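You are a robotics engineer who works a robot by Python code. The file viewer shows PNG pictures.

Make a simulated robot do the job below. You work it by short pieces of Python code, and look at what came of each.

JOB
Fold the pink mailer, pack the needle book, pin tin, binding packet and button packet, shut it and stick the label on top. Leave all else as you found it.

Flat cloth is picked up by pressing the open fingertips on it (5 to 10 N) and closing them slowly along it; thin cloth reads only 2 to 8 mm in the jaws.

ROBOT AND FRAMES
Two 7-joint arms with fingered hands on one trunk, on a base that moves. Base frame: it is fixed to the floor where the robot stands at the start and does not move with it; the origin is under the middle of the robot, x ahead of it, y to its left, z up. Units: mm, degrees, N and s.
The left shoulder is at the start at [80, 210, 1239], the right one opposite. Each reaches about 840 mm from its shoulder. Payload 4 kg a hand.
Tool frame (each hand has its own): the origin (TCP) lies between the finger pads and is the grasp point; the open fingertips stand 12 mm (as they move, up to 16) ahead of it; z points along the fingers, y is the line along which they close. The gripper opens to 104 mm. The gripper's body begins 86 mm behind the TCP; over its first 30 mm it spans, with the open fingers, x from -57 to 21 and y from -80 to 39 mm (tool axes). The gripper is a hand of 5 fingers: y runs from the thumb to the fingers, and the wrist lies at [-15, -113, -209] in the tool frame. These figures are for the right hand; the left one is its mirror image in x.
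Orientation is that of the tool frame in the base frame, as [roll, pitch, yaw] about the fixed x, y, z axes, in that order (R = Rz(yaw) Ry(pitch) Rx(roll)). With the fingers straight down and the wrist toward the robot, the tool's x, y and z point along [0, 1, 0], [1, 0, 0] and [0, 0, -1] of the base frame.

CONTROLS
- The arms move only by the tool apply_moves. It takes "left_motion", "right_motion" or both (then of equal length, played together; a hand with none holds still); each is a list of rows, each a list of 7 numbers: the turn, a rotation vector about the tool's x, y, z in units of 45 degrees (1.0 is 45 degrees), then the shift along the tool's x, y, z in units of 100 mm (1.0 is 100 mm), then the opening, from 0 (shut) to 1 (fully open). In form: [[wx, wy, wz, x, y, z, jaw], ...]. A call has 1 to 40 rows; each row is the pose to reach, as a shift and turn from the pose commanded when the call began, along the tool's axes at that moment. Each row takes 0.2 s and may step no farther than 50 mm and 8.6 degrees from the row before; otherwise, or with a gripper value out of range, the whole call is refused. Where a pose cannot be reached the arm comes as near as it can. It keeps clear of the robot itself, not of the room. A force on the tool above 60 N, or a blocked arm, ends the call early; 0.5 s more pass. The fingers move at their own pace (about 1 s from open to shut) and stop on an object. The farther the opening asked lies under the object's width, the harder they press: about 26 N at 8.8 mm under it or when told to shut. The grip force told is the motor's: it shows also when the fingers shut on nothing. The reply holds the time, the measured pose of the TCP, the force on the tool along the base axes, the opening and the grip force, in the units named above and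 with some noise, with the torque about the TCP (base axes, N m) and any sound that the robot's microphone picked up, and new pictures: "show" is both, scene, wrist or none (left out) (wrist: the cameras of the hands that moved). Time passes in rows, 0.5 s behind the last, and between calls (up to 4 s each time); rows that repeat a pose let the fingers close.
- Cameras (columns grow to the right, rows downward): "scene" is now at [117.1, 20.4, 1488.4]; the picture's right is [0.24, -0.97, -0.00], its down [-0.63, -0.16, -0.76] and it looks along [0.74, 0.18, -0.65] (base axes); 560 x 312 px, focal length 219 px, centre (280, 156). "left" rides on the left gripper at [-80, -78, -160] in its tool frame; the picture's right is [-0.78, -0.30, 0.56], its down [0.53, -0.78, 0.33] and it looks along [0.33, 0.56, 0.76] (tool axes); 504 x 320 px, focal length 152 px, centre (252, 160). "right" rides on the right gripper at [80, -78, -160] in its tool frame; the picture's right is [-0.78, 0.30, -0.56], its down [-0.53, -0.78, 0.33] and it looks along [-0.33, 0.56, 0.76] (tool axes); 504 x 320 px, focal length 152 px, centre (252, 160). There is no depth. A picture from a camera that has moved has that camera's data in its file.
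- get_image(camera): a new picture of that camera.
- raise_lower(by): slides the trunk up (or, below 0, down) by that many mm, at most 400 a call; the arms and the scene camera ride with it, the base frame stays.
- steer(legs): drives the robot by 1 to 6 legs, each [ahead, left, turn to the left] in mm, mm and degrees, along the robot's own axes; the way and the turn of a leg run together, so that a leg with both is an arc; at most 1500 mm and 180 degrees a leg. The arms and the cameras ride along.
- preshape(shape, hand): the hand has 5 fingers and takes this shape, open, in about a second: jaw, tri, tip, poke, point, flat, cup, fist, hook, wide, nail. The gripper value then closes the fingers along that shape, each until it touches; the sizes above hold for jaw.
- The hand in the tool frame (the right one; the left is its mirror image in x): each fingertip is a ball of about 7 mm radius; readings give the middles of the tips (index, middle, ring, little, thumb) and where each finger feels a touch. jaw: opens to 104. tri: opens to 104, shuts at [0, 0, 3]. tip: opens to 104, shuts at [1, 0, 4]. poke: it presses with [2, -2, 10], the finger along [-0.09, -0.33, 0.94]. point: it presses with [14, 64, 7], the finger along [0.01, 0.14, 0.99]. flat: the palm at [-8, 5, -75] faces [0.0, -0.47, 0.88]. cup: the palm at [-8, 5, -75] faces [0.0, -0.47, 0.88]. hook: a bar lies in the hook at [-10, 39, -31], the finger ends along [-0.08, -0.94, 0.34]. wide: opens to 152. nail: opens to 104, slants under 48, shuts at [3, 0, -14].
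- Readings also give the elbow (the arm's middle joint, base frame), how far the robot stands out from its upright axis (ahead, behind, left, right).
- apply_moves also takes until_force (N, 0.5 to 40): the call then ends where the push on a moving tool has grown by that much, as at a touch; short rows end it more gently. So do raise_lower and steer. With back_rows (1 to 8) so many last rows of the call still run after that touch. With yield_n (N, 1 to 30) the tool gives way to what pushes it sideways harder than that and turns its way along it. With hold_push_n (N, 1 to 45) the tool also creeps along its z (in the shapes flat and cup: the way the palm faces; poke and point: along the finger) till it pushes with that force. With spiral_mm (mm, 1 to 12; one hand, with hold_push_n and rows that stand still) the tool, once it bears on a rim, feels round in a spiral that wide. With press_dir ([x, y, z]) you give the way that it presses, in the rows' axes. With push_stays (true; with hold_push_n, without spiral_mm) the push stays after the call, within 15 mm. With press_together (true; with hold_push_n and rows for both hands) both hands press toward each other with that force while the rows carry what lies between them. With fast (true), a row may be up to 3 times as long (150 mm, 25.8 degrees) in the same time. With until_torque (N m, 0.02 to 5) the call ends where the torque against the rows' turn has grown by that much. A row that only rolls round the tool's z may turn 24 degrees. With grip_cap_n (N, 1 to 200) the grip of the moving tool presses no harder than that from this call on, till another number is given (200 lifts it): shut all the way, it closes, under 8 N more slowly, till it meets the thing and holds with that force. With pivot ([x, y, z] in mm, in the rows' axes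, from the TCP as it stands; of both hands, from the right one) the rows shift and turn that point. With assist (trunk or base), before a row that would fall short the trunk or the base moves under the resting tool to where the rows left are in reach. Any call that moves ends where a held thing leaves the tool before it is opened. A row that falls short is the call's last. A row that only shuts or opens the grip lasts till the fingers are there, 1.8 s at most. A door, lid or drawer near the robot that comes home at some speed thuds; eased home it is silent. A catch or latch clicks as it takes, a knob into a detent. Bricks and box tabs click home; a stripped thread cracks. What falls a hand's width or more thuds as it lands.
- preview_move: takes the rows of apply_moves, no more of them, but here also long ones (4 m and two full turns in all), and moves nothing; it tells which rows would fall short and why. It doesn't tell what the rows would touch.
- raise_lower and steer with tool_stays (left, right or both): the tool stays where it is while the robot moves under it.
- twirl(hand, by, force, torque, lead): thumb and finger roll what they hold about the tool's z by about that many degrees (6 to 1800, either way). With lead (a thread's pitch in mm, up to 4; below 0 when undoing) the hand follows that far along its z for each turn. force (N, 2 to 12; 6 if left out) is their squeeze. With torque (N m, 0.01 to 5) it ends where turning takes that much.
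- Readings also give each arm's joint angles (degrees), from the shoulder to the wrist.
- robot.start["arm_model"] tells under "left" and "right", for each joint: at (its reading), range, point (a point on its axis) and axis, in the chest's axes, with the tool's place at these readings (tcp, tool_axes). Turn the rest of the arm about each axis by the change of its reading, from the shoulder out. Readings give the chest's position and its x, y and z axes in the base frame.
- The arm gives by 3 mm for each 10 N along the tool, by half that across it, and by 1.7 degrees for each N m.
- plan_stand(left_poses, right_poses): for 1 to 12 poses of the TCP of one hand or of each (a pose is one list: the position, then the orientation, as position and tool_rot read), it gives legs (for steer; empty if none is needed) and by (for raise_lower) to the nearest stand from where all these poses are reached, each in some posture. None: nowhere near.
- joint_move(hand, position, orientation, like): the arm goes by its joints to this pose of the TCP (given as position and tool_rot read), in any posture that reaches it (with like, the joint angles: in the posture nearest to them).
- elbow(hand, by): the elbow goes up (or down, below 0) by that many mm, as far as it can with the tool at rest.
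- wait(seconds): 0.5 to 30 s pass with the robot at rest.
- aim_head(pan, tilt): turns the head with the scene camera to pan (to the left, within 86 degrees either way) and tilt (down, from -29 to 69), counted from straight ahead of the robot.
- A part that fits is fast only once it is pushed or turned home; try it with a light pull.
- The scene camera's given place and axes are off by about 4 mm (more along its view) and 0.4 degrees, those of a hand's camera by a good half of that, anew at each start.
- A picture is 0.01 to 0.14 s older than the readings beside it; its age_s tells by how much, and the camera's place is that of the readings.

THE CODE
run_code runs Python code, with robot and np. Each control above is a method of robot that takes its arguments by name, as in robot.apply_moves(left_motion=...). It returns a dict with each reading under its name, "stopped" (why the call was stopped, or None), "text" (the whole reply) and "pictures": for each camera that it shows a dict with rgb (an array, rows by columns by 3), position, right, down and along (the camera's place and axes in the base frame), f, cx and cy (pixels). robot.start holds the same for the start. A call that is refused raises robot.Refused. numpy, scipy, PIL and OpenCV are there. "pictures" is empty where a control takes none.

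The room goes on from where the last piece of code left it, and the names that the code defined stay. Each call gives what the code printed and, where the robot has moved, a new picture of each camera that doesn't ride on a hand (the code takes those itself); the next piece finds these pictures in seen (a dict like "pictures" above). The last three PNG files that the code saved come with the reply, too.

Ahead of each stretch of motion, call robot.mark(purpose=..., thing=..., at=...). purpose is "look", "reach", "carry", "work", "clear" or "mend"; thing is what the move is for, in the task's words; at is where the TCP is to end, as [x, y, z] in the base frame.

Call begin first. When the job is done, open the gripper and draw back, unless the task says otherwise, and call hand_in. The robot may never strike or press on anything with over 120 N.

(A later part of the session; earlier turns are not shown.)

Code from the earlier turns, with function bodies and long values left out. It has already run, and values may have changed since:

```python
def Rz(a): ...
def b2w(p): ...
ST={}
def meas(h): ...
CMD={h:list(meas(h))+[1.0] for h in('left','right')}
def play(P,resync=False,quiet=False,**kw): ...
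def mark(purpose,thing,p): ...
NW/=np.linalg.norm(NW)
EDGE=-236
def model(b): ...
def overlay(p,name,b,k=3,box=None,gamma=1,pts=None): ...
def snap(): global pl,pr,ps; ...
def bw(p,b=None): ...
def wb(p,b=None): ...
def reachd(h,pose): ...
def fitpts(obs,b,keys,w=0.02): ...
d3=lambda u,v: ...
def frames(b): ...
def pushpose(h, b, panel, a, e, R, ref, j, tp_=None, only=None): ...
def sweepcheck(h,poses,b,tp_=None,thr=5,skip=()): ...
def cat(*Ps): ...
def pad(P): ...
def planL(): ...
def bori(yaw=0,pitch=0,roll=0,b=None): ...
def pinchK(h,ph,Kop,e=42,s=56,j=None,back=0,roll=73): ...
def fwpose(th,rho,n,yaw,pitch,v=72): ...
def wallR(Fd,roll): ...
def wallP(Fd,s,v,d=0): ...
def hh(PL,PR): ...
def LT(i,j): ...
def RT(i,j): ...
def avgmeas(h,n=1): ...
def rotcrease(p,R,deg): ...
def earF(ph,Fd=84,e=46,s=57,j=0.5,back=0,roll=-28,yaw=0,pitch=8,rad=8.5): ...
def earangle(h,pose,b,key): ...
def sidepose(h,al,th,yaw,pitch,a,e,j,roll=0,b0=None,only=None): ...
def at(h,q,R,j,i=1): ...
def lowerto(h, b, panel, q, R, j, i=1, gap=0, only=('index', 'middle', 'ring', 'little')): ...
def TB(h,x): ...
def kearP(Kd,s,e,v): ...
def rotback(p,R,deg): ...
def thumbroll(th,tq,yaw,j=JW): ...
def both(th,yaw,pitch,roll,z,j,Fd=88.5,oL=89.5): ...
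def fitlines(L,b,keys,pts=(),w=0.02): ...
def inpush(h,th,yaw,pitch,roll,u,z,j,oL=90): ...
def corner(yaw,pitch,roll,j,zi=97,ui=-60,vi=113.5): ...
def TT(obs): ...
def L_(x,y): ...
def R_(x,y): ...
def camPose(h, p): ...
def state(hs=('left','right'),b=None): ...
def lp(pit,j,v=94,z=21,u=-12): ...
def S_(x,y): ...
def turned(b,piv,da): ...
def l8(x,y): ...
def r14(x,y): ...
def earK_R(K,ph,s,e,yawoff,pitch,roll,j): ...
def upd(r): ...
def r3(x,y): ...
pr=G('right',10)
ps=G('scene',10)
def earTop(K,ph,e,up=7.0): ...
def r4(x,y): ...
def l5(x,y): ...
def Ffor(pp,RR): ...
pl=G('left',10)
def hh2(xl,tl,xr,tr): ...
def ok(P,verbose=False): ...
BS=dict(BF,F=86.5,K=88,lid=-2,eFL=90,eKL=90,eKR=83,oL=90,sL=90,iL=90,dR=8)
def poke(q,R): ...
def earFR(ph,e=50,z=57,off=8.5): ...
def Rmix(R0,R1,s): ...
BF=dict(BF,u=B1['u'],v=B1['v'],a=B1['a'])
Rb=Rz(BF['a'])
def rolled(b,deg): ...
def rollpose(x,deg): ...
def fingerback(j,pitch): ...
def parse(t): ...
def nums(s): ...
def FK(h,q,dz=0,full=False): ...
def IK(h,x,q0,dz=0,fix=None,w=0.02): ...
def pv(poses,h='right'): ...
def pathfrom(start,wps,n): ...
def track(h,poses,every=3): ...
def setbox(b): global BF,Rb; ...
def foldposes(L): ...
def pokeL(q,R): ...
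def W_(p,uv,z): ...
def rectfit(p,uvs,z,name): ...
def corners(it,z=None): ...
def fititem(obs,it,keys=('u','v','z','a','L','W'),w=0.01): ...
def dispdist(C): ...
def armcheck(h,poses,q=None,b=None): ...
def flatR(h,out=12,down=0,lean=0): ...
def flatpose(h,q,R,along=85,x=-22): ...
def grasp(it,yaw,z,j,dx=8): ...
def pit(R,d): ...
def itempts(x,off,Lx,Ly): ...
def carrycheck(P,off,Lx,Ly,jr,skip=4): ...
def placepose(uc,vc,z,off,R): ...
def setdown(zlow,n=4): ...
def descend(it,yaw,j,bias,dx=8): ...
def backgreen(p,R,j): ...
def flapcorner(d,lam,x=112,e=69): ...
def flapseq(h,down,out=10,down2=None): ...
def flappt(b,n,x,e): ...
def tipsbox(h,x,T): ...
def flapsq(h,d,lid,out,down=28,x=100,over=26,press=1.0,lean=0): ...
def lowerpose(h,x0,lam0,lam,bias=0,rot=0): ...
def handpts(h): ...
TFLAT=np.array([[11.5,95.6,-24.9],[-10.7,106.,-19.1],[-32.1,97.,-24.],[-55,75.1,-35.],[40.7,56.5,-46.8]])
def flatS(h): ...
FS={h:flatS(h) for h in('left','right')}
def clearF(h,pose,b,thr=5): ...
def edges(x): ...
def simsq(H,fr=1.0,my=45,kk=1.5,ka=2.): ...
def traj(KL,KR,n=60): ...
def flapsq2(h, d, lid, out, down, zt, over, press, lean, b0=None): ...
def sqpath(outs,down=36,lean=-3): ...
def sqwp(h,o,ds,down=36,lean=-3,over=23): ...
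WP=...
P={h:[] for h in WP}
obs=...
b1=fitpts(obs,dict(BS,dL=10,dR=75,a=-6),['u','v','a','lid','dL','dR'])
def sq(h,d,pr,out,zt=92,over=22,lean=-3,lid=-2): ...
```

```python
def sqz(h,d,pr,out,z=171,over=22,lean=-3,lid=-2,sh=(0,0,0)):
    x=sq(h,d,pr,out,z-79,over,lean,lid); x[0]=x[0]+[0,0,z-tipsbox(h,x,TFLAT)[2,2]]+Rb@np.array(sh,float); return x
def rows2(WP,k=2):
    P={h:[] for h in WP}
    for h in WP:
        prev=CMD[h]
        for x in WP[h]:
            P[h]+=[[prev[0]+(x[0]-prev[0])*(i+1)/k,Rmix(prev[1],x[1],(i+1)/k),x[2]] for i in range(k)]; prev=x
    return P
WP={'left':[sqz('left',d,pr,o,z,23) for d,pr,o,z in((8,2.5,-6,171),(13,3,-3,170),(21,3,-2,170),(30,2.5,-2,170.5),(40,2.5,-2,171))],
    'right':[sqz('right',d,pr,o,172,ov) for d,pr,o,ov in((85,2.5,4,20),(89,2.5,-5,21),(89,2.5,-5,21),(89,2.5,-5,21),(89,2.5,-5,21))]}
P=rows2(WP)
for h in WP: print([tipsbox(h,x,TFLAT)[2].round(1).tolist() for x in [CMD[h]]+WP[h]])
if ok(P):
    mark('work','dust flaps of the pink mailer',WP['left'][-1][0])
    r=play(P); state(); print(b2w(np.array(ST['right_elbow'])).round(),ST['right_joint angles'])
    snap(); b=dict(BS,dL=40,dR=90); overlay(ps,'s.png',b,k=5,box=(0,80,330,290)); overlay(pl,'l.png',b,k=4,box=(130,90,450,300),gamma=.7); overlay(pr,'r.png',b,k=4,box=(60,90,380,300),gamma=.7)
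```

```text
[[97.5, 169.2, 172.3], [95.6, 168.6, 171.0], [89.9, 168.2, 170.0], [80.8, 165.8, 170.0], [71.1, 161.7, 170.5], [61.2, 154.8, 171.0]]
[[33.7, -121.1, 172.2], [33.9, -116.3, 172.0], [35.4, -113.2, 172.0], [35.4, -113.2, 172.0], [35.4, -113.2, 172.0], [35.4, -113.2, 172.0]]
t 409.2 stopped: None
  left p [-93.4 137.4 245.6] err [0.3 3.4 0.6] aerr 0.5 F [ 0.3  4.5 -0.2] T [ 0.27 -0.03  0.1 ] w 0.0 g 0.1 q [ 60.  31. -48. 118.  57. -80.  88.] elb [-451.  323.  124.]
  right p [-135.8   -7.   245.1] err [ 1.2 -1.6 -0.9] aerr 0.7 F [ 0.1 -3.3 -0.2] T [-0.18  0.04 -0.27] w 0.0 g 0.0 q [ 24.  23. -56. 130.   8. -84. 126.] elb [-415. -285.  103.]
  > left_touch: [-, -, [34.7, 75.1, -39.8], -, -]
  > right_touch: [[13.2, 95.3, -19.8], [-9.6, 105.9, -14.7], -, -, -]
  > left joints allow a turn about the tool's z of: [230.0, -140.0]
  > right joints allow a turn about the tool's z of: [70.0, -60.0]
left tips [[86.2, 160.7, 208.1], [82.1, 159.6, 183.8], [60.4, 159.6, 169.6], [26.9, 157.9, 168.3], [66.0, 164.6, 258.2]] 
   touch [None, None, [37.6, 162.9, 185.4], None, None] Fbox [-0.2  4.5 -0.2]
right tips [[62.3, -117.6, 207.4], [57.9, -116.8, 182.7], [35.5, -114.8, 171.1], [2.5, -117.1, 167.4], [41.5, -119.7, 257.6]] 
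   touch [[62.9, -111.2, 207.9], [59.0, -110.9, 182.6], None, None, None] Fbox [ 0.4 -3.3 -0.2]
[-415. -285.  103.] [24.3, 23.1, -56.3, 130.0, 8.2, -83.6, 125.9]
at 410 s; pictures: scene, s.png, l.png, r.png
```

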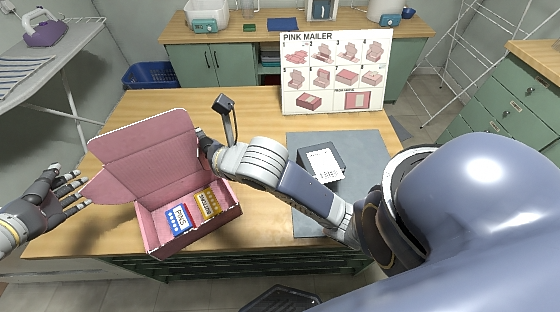

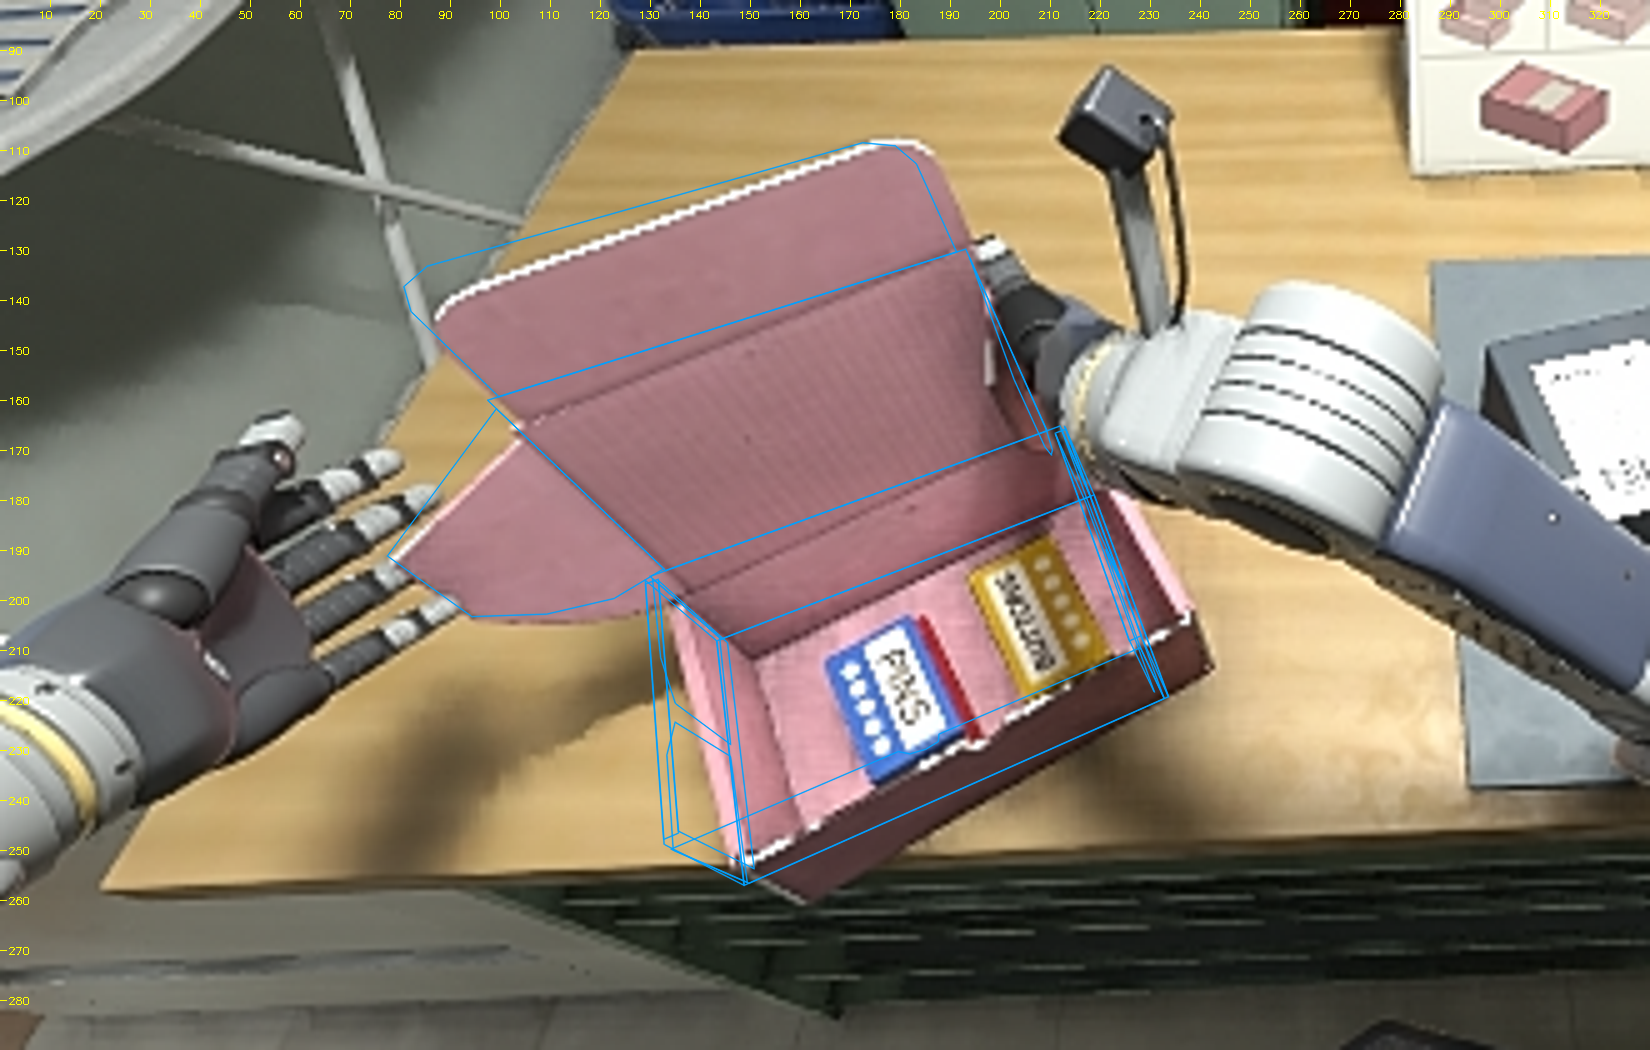

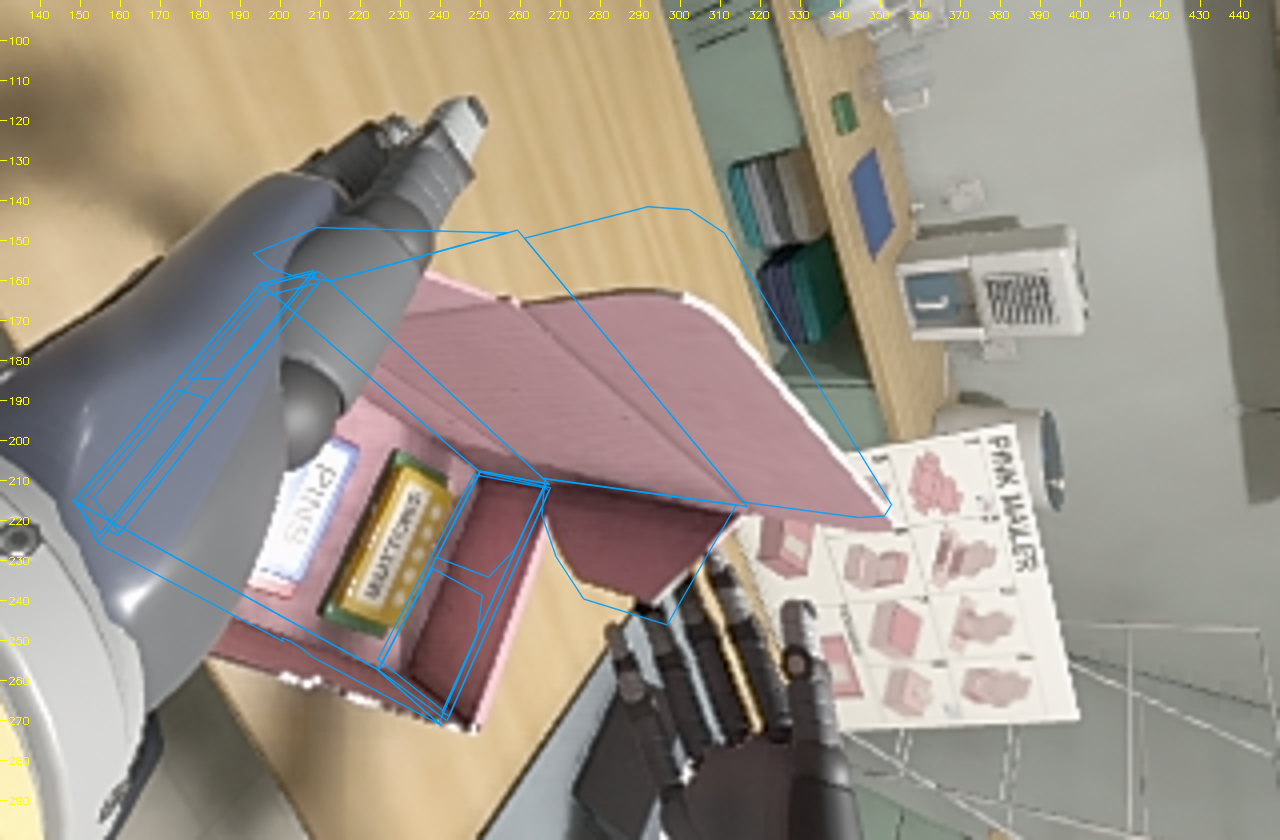

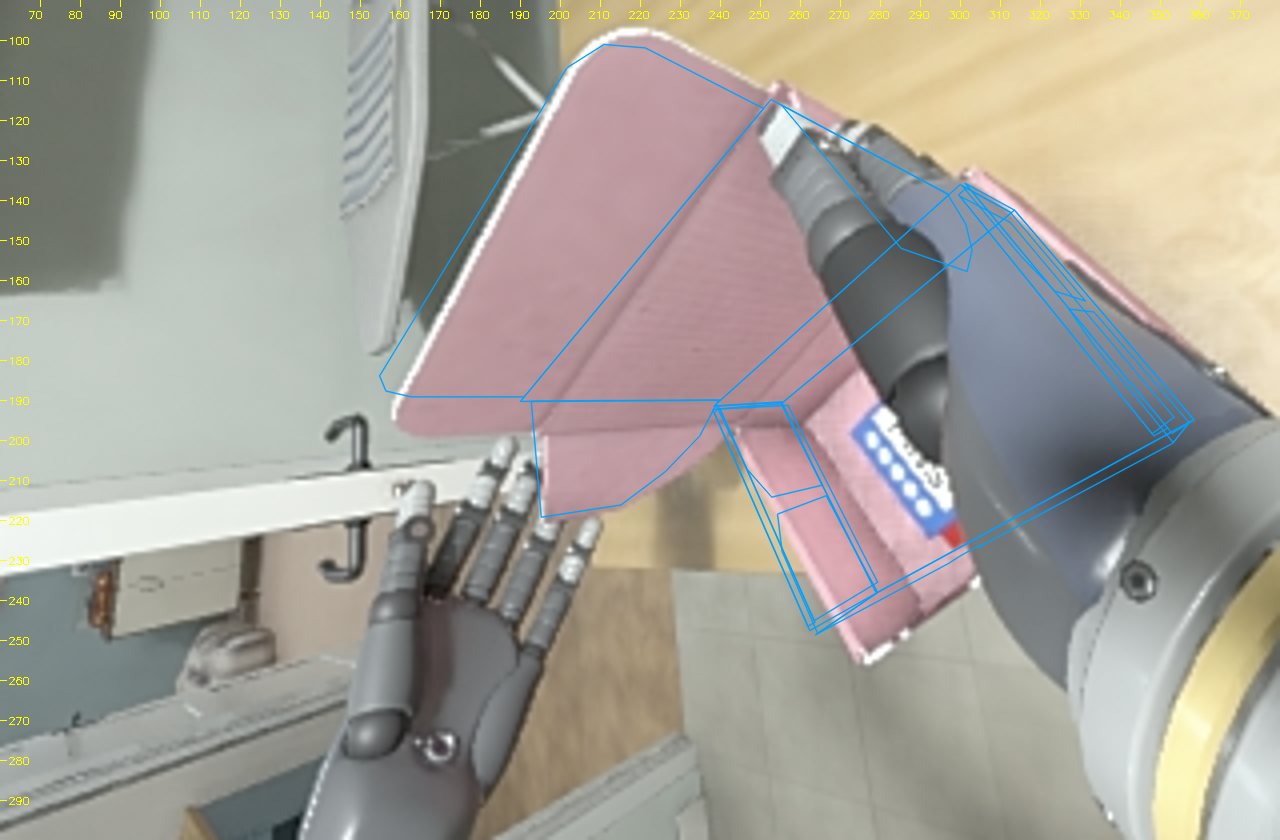

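```python
S_=lambda x,y:(x/5,80+y/5); L_=lambda x,y:(130+x/4,90+y/4); R_=lambda x,y:(60+x/4,90+y/4)
obs=[(ps,'lid',2,S_(518,427)),(ps,'lid',3,S_(682,595)),(ps,'dL',2,S_(392,560)),(ps,'front',2,S_(738,866)),(ps,'front',8,S_(1192,615)),(ps,'bottom',3,S_(808,904)),(ps,'bottom',0,S_(1213,668)),
(pl,'lid',2,L_(515,302)),(pl,'lid',1,L_(738,511)),(pl,'lid',0,L_(548,482)),(pl,'front',8,L_(477,731)),(pl,'dR',2,L_(652,602)),(pl,'dR',3,L_(580,582)),
(pr,'lid',1,R_(778,84)),(pr,'lid',2,R_(540,432)),(pr,'dL',2,R_(545,517)),(pr,'front',2,R_(868,662)),(pr,'lid',3,R_(738,425))]
b2=fitpts(obs,dict(BS,dL=10,dR=110,a=0),['u','v','a','lid','dL','dR'])
overlay(ps,'s.png',b2,k=5,box=(0,80,330,290)); overlay(pl,'l.png',b2,k=4,box=(130,90,450,300),gamma=.7); overlay(pr,'r.png',b2,k=4,box=(60,90,380,300),gamma=.7)
BS.update(lid=b2['lid'],dL=b2['dL'],dR=b2['dR']); setbox(b2); state()
print(model(b2)['bottom'][:,:2]@NW[:2]-EDGE)
for n in 'LR': print(wb(flappt(BS,n,105,0)[0],BF).round(1),wb(flappt(BS,n,105,69)[0],BF).round(1))
for h in FS: print(clearF(h,list(meas(h))+[1],BS,6))
```

```text
{'u': -134.3, 'v': 26.7, 'a': 1.2, 'lid': -1.6, 'dL': 10.3, 'dR': 114.9} res [-1.2  1.   1.6  0.4 -1.8  0.1  1.2 -0.  -0.6  0.5  0.2 -0.5 -0.4  0.2 -2.5 -1.7  4.   0.2  0.8 -0.1 -0.9  0.2  1.2  0.5 -1.4 -0.6  1.4 -1.3  0.  -0.1 -0.8
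  0.5  0.6 -1.   1.2 -1.1]
left tips [[117.2, 167.5, 208.1], [113.0, 166.8, 183.8], [91.5, 169.5, 169.6], [58.0, 171.9, 168.3], [97.7, 173.8, 258.2]] 
   touch [None, None, [69.3, 175.5, 185.4], None, None] Fbox [ 0.3  4.5 -0.2]
right tips [[59.7, -105.9, 207.4], [55.5, -104.6, 182.7], [33.5, -99.9, 171.1], [0.5, -98.1, 167.4], [38.9, -105.4, 257.6]] 
   touch [[61.1, -99.6, 207.9], [57.3, -98.9, 182.6], None, None, None] Fbox [-0.  -3.3 -0.2]
[ 97.98961054 230.37917328 113.08212796 -19.30743478]
[ 82.6 106.5 183.4] [ 70.3 174.4 183.9]
[  82.6 -106.5  183.4] [ 20.1 -77.5 186.2]
{'ring>dL': -1.3, 'littletip>dL': 3.1}
{'indextip>dR': 0.5, 'middle>dR': 5.9, 'middletip>dR': 0.2}
at 410 s; pictures: s.png, l.png, r.png
```

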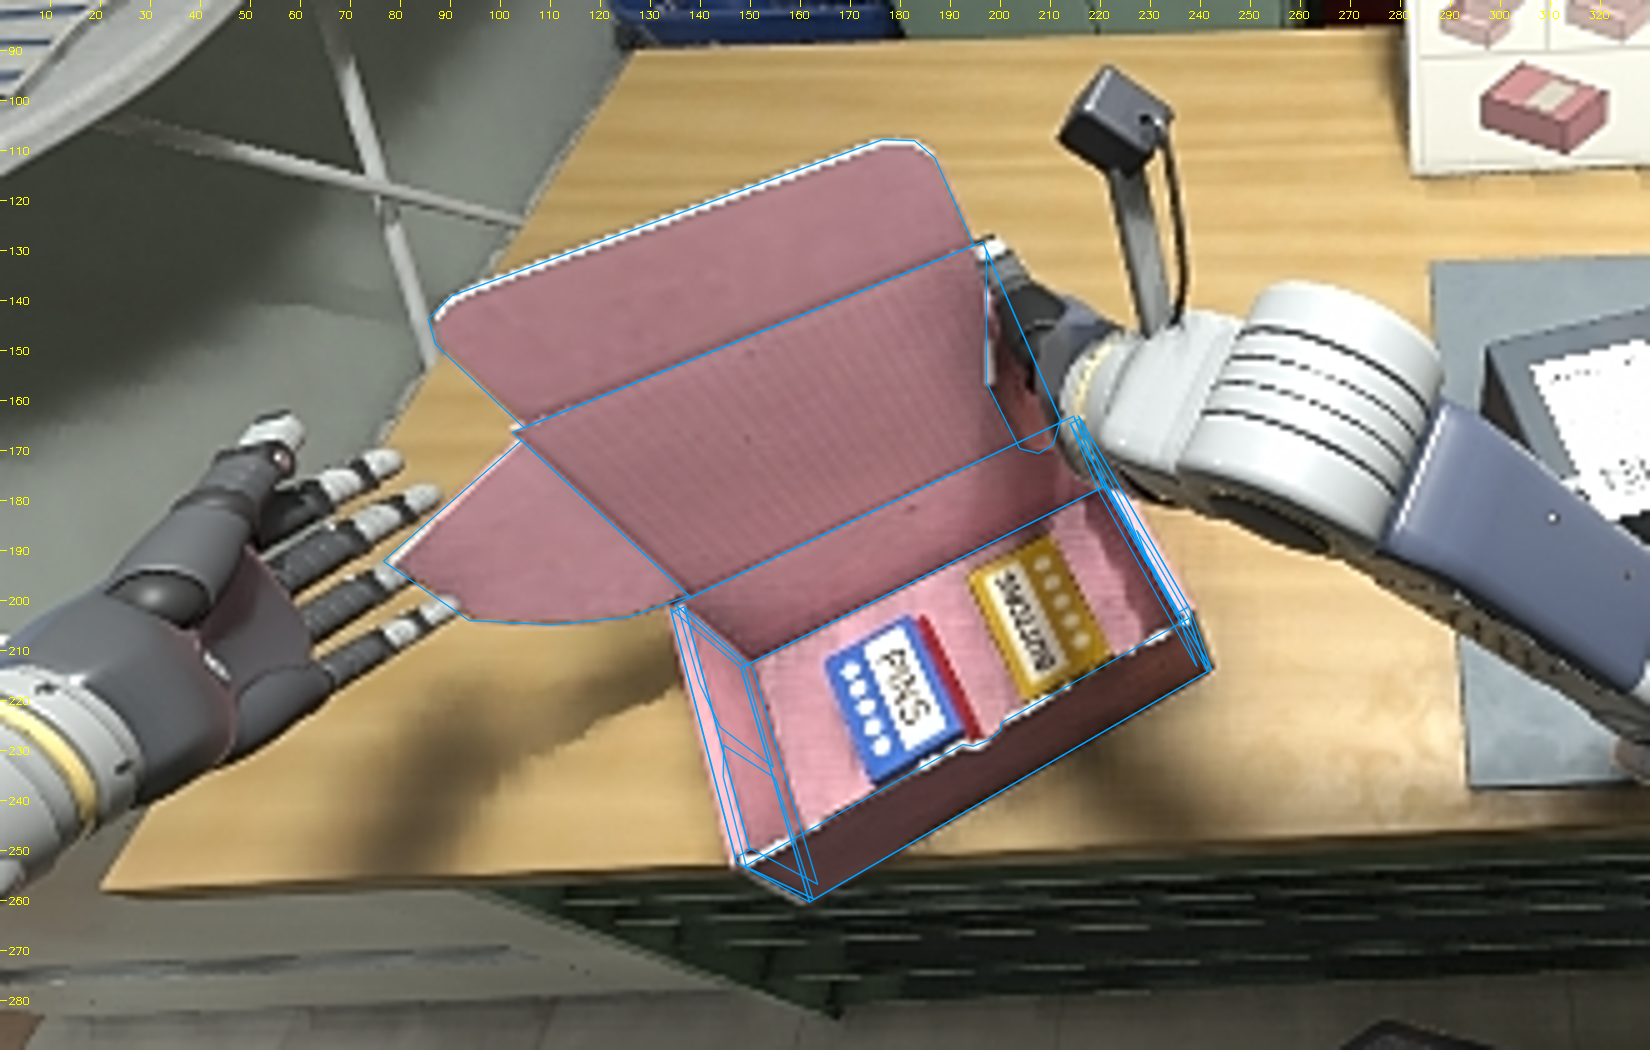

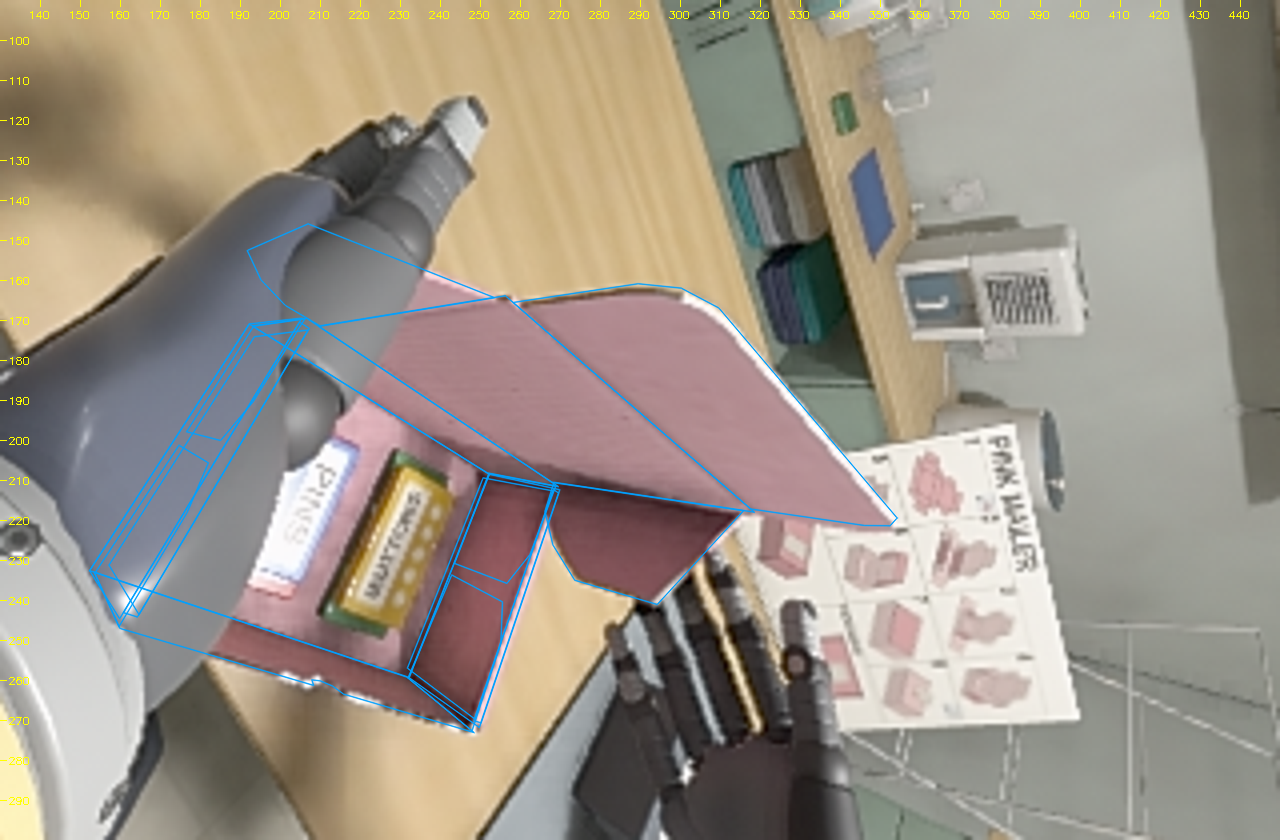

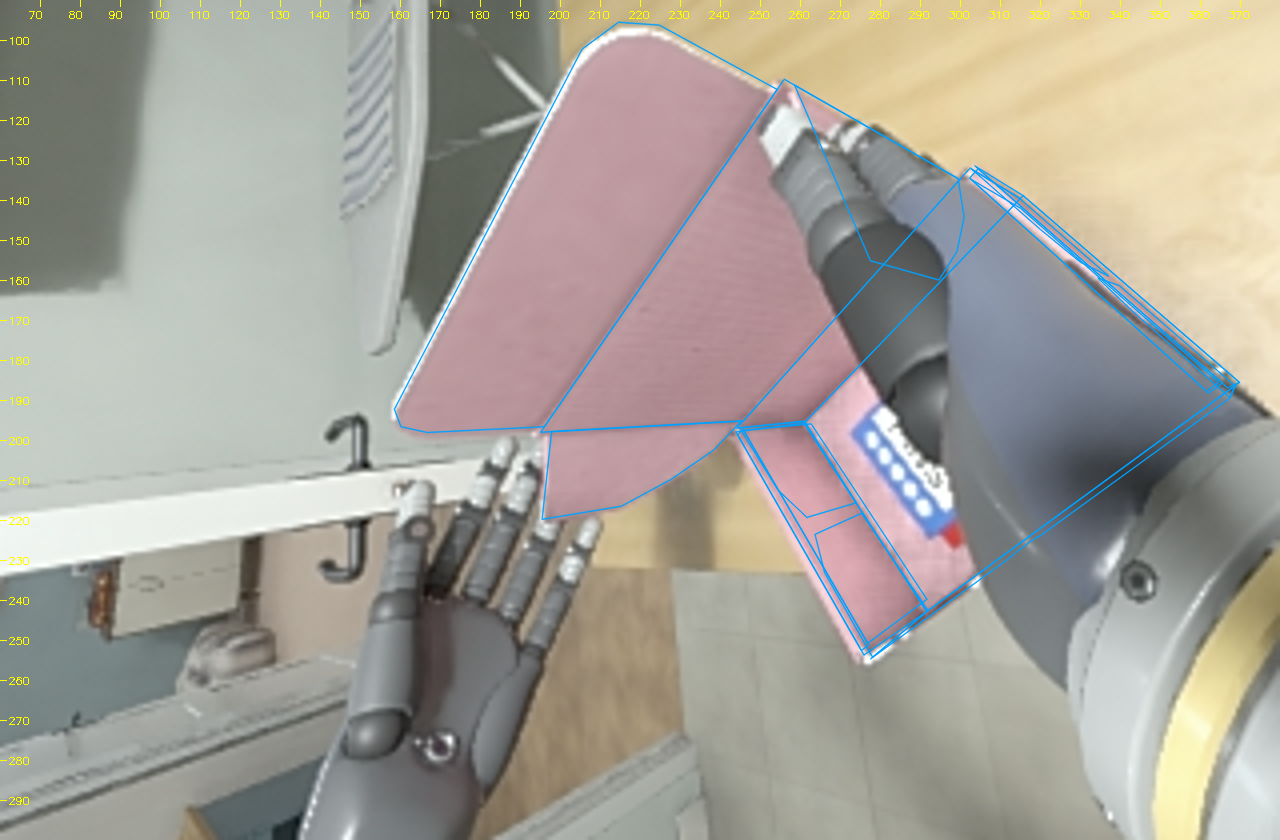

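```python
def arcL(d0,d1): return np.array([-69*(np.sin(np.radians(d1))-np.sin(np.radians(d0))),69*(np.cos(np.radians(d1))-np.cos(np.radians(d0))),0])
c=CMD['left']
WP={'left':[[c[0]+Rb@(arcL(11,d)+[0,ex,dz]),c[1],1.0] for d,ex,dz in((11,-.5,-4),(17,-.8,-5.5),(24,-.8,-6))]}
P=rows2(WP)
if ok(P):
    mark('work','left dust flap of the pink mailer',WP['left'][-1][0])
    r=play(P); state()
    snap(); b=dict(BS,dL=24); overlay(ps,'s.png',b,k=5,box=(0,80,330,290)); overlay(pr,'r.png',b,k=4,box=(60,90,380,300),gamma=.7)
```

```text
t 411.4 stopped: None
  left p [-107.5  130.7  239.7] err [1.  2.5 0.7] aerr 1.0 F [0.6 3.4 0.7] T [ 0.39 -0.01  0.09] w 0.0 g 0.0 q [ 62.  27. -49. 121.  55. -81.  88.] elb [-463.  309.  115.]
  right p [-137.1   -5.9  245.2] err [-0.1 -0.5 -0.8] aerr 0.4 F [-0.6 -3.9 -0.1] T [-0.11  0.02 -0.24] w 0.0 g 0.1 q [ 24.  23. -56. 130.   8. -83. 126.] elb [-417. -288.  105.]
  > left_touch: [-, -, [32.5, 73.0, -41.5], [52.3, 82.2, -35.1], -]
  > right_touch: [[13.3, 94.2, -17.7], -, -, -, -]
  > left joints allow a turn about the tool's z of: [230.0, -100.0]
left tips [[102.7, 161.6, 202.7], [98.6, 161.1, 178.3], [76.5, 163.2, 165.4], [43.6, 166.0, 162.8], [83.1, 167.6, 252.7]] 
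   touch [None, None, [54.0, 170.2, 183.2], [51.2, 168.5, 160.7], None] Fbox [0.7 3.3 0.7]
right tips [[58.4, -99.3, 207.7], [53.9, -101.5, 182.3], [32.4, -98.5, 171.0], [-0.6, -96.8, 167.4], [37.9, -104.1, 257.4]] 
   touch [[60.3, -95.8, 208.0], None, None, None, None] Fbox [-0.7 -3.9 -0.1]
at 412 s; pictures: scene, s.png, r.png
```

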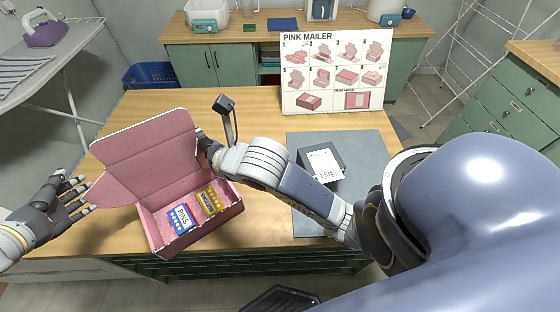

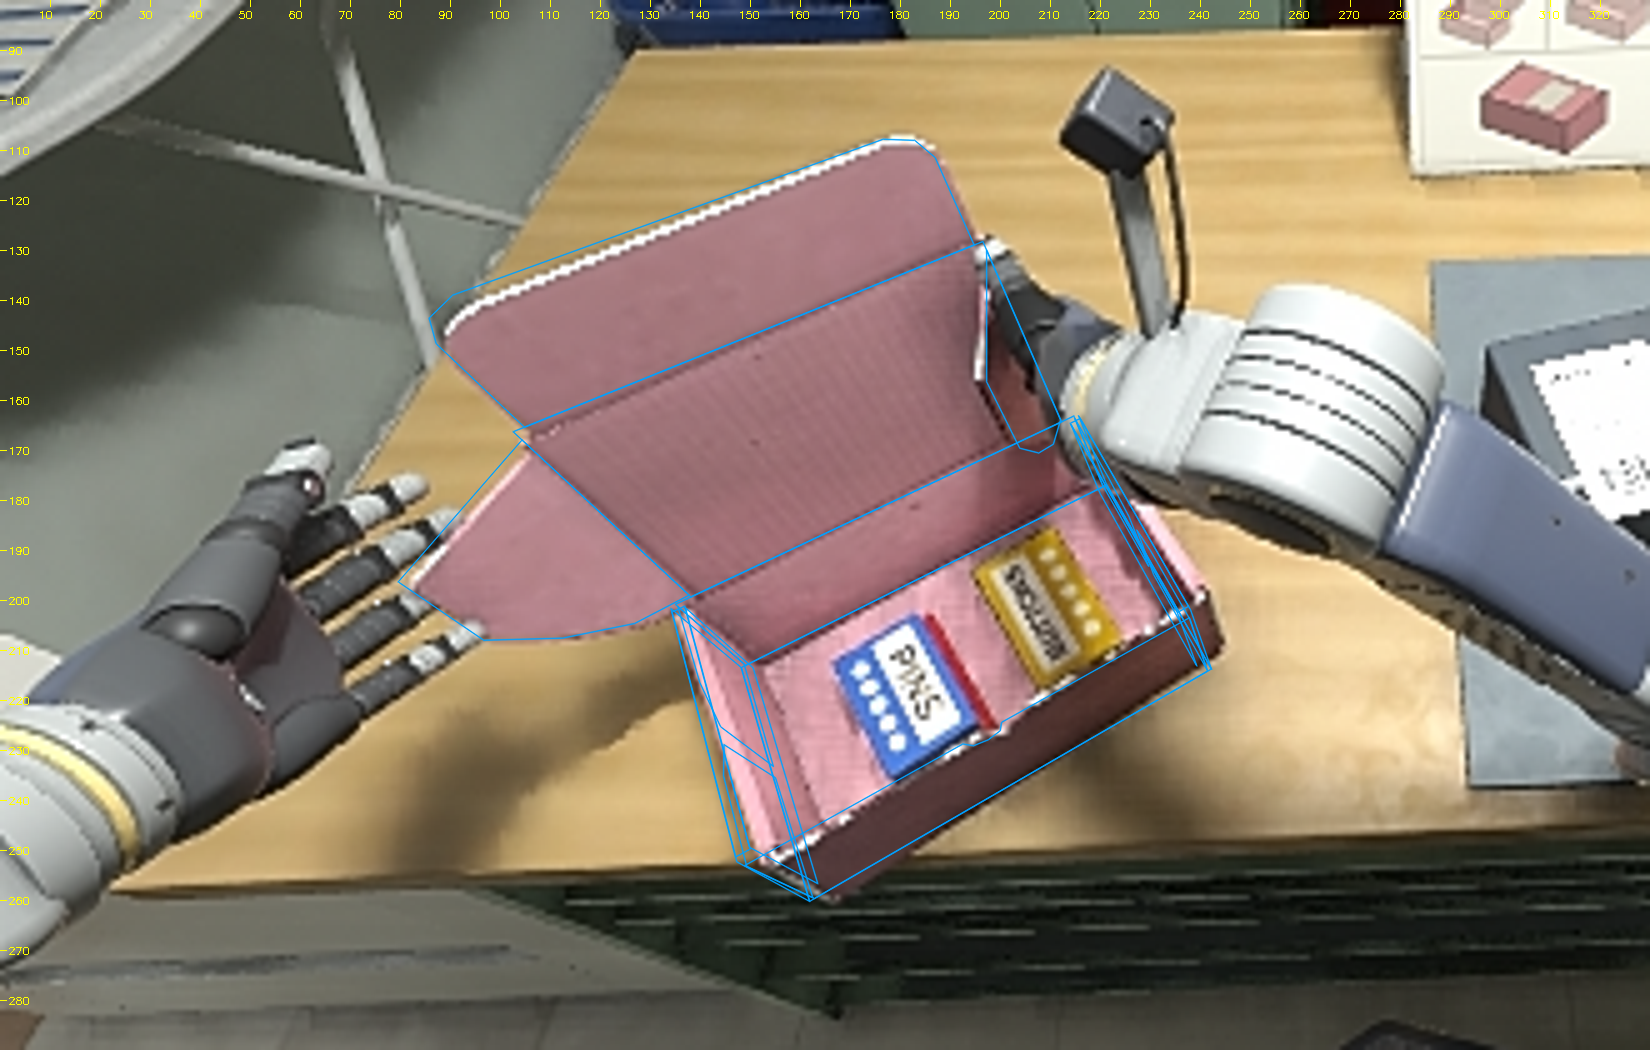

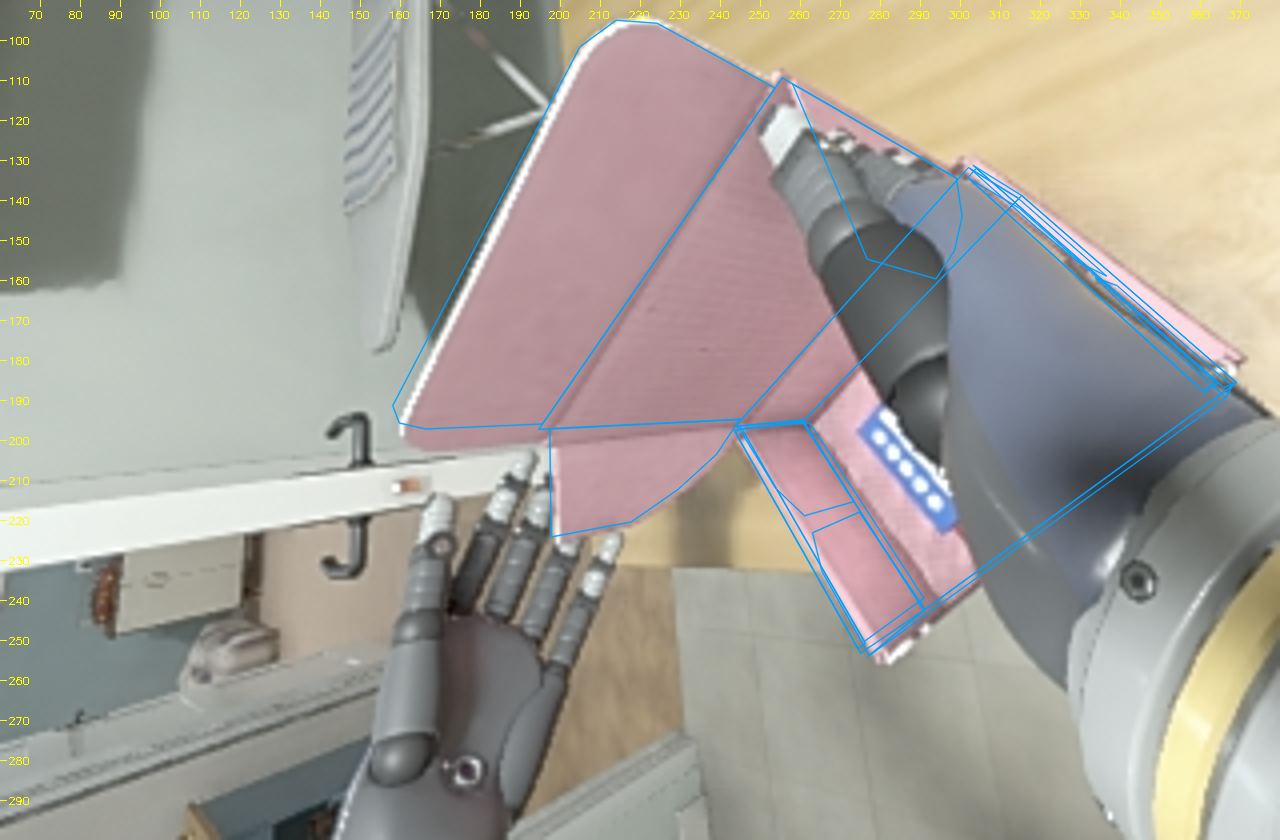

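```python
overlay(pl,'l.png',b,k=4,box=(130,90,450,300),gamma=.7)
obs=[(ps,'lid',2,S_(531,438)),(ps,'lid',3,S_(692,600)),(ps,'dL',2,S_(412,587)),(ps,'front',2,S_(762,866)),(ps,'front',8,S_(1207,595)),(ps,'bottom',3,S_(836,900)),(ps,'bottom',0,S_(1226,648)),(ps,'dR',2,S_(979,378)),
(pr,'lid',1,R_(780,70)),(pr,'lid',2,R_(552,444)),(pr,'dL',2,R_(558,538)),(pr,'front',2,R_(882,661)),(pr,'lid',3,R_(742,427)),(pr,'front',8,R_(1243,360))]
b3=fitpts(obs,dict(BS,dL=20,dR=120,a=3),['u','v','a','lid','dL','dR','rx','z'])
b3=fitpts(obs,dict(BS,dL=20,dR=120,a=3),['u','v','a','lid','dL','dR'])
overlay(ps,'s.png',b3,k=5,box=(0,80,330,290)); overlay(pl,'l.png',b3,k=4,box=(130,90,450,300),gamma=.7)
BS.update(lid=b3['lid'],dL=b3['dL'],dR=b3['dR']); setbox(b3); state()
for n in 'LR': print(wb(flappt(BS,n,105,0)[0],BF).round(1),wb(flappt(BS,n,105,69)[0],BF).round(1))
print(ST['left_fingertips'],ST['right_fingertips'])
```

```text
{'u': -134.6, 'v': 18.6, 'a': 4.5, 'lid': 0.1, 'dL': 16.5, 'dR': 123.8, 'rx': 0.2, 'z': 2.2} res [-1.2  0.9  1.6  0.3 -1.5  0.2  2.7 -0.9 -0.4  0.3  0.1 -0.3 -0.3  0.2  0.  -0.1  1.3 -1.  -1.4 -0.6 -0.8  1.3  1.7 -0.6  1.5 -0.9 -1.   1.4]
{'u': -134.4, 'v': 18.5, 'a': 4.4, 'lid': -0.1, 'dL': 16.1, 'dR': 123.4} res [-1.2  1.1  1.7  0.4 -1.5  0.2  2.8 -0.8 -0.5  0.3  0.2 -0.3 -0.3  0.3  0.  -0.   1.1 -0.7 -1.2 -0.7 -0.6  0.9  1.8 -0.8  1.7 -1.  -1.1  1.5]
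left tips [[112.5, 163.7, 202.7], [108.3, 163.4, 178.3], [86.4, 166.7, 165.4], [53.7, 171.4, 162.8], [93.2, 170.7, 252.7]] 
   touch [None, None, [64.3, 175.0, 183.2], [61.4, 173.4, 160.7], None] Fbox [0.9 3.3 0.7]
right tips [[53.5, -94.3, 207.7], [48.9, -96.2, 182.3], [27.6, -92.0, 171.0], [-5.2, -88.5, 167.4], [32.8, -98.0, 257.4]] 
   touch [[55.7, -90.9, 208.0], None, None, None, None] Fbox [-0.9 -3.9 -0.1]
[ 79.9 106.5 183.5] [ 60.7 172.8 183.8]
[  79.9 -106.5  183.5] [ 22.3 -68.6 184.6]
[[-12.1, 96.6, -24.7], [10.0, 106.2, -19.4], [33.5, 97.0, -24.3], [55.0, 74.4, -35.4], [-40.9, 57.2, -48.0]] [[12.2, 94.7, -21.5], [-10.8, 106.5, -19.2], [-32.7, 96.5, -23.4], [-55.1, 75.2, -35.7], [40.7, 56.5, -46.8]]
at 412 s; pictures: s.png, l.png
```

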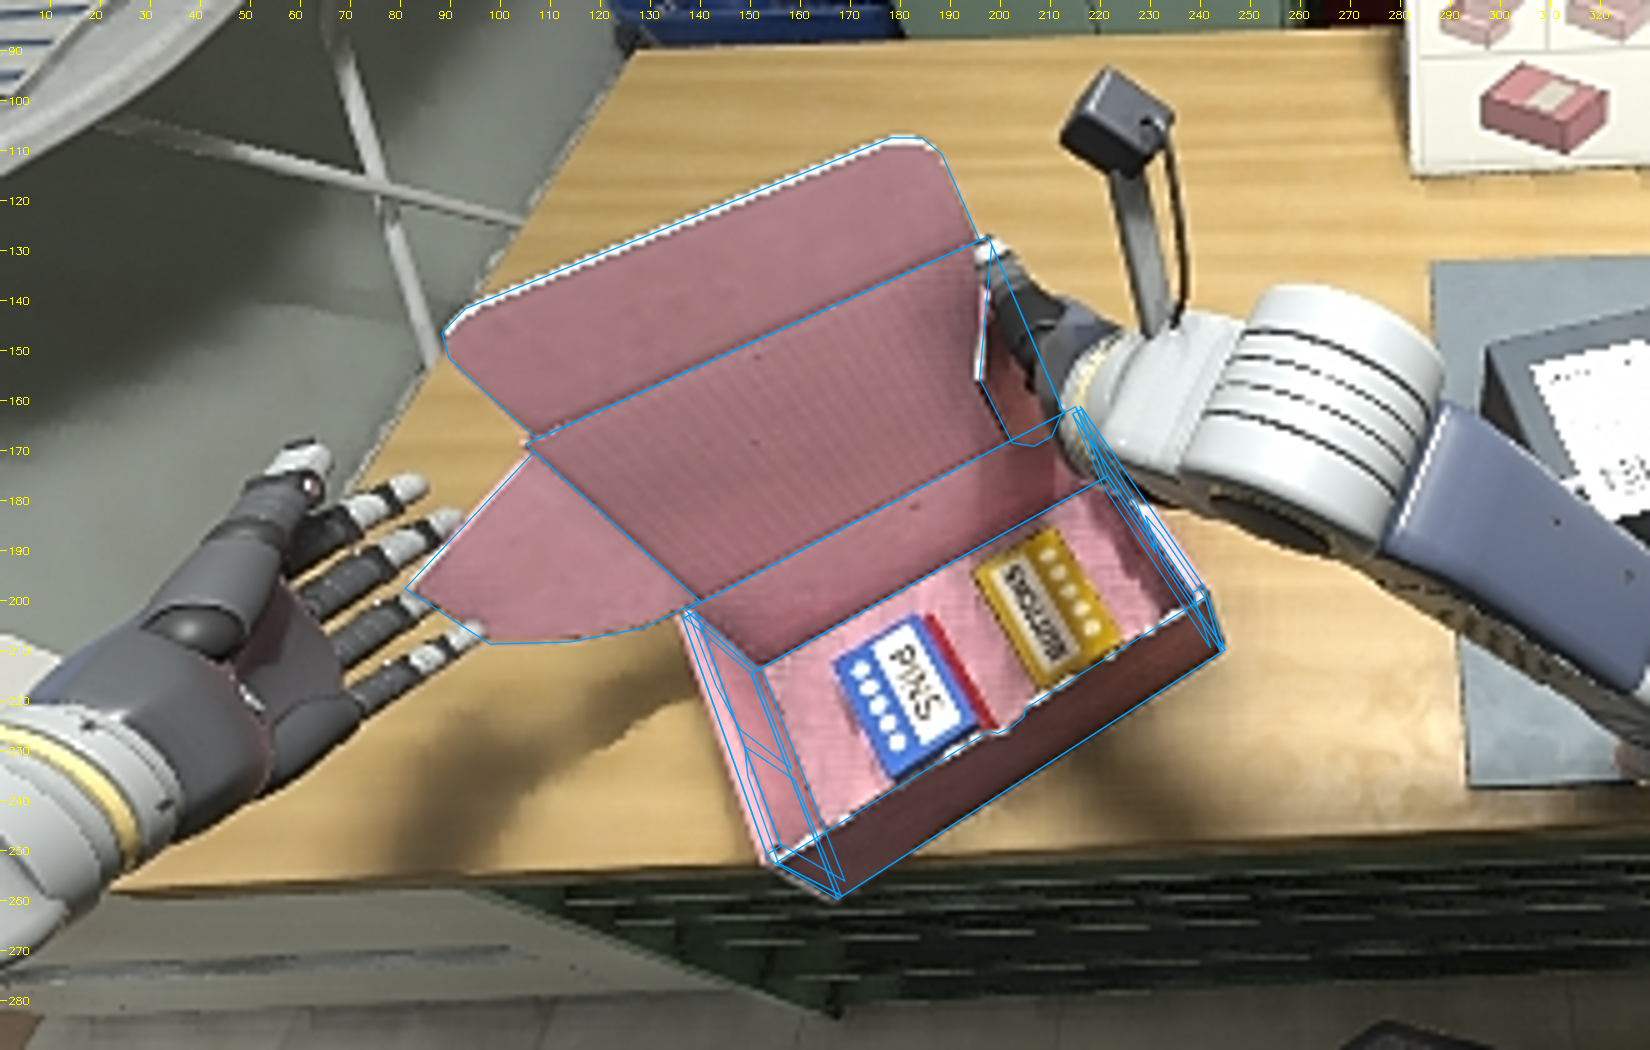

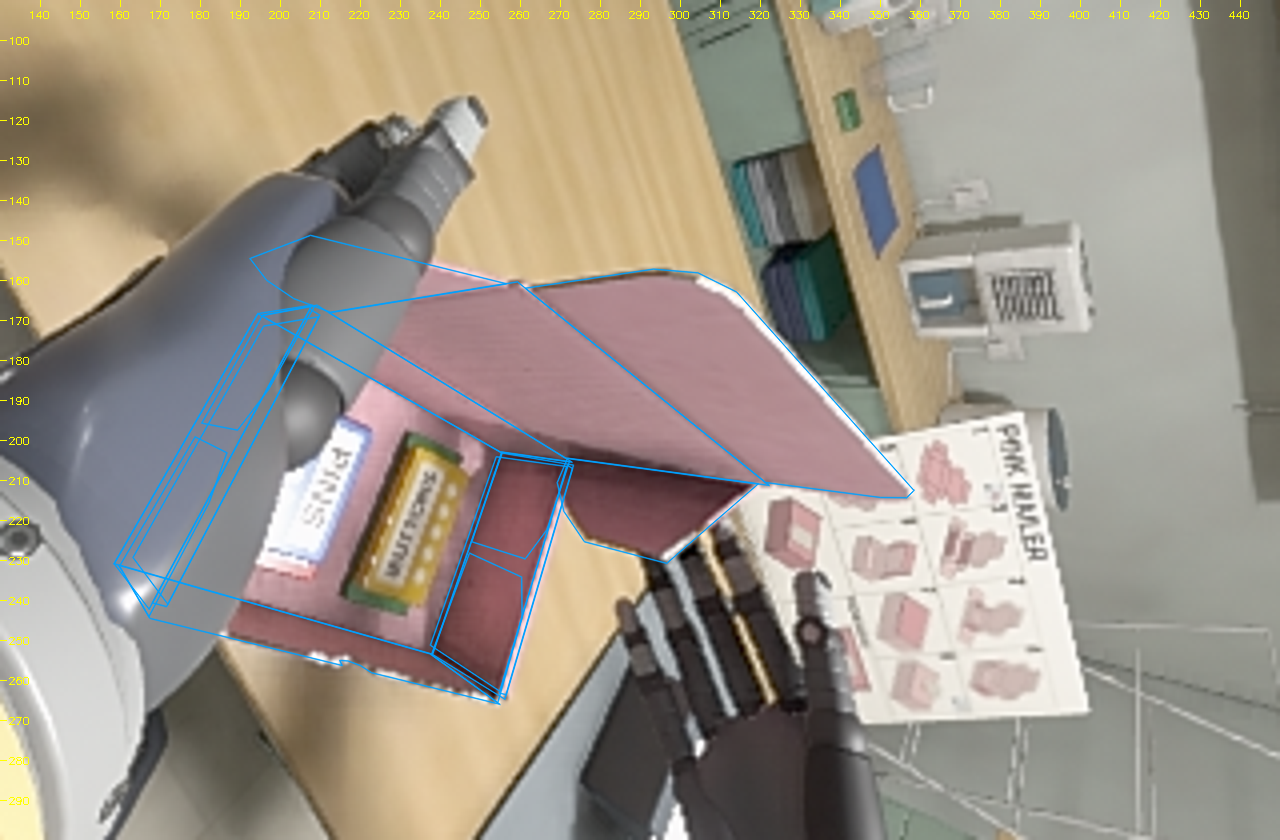

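```python
c=CMD['left']; qc=bw([64,175,183],BF); loc=c[1].T@(qc-meas('left')[0]); q0=c[0]+c[1]@loc
WP={'left':[]}
for d,ex,dz,rot in((22,-.3,-1.5,2),(29,0,-2.5,4),(37,.5,-2.5,6),(45,.8,-2.5,7)):
    R=Rz(rot)@c[1]; WP['left'].append([q0+Rb@(arcL(15.5,d)+[0,ex,dz])-R@loc,R,1.0])
P=rows2(WP)
if ok(P):
    mark('work','left dust flap of the pink mailer',WP['left'][-1][0])
    r=play(P); state()
    snap(); b=dict(BS,dL=45); overlay(ps,'s.png',b,k=5,box=(0,80,330,290)); overlay(pl,'l.png',b,k=4,box=(130,90,450,300),gamma=.7); overlay(pr,'r.png',b,k=4,box=(60,90,380,300),gamma=.7)
```

```text
t 413.8 stopped: None
  left p [-129.9  106.   237.6] err [-0.8 -0.7  1.1] aerr 0.5 F [-0.   0.8 -0.7] T [-0.    0.01  0.  ] w 0.0 g 0.0 q [ 61.  17. -53. 131.  40. -82.  94.] elb [-483.  268.   99.]
  right p [-137.8   -5.4  244.2] err [-0.8 -0.1 -1.8] aerr 0.4 F [ 0.6 -1.5  0.7] T [-0.03 -0.   -0.04] w 0.0 g 0.0 q [ 24.  23. -56. 130.   8. -83. 126.] elb [-414. -284.  103.]
  > left_touch: [-, -, [33.6, 70.4, -35.8], -, -]
  > right_touch: [-, [-8.8, 104.1, -11.6], -, -, -]
  > left joints allow a turn about the tool's z of: [250.0, -80.0]
left tips [[81.8, 148.7, 200.4], [77.8, 147.8, 176.0], [56.8, 146.6, 163.1], [24.2, 151.1, 159.6], [61.7, 153.9, 250.3]] 
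   touch [None, None, [32.1, 148.2, 179.8], None, None] Fbox [ 0.   0.8 -0.7]
right tips [[52.8, -96.9, 206.6], [47.9, -93.9, 182.8], [27.0, -91.5, 170.0], [-5.8, -88.0, 166.4], [32.2, -97.5, 256.4]] 
   touch [None, [51.6, -88.3, 182.3], None, None, None] Fbox [ 0.5 -1.6  0.7]
at 414 s; pictures: scene, s.png, l.png, r.png
```

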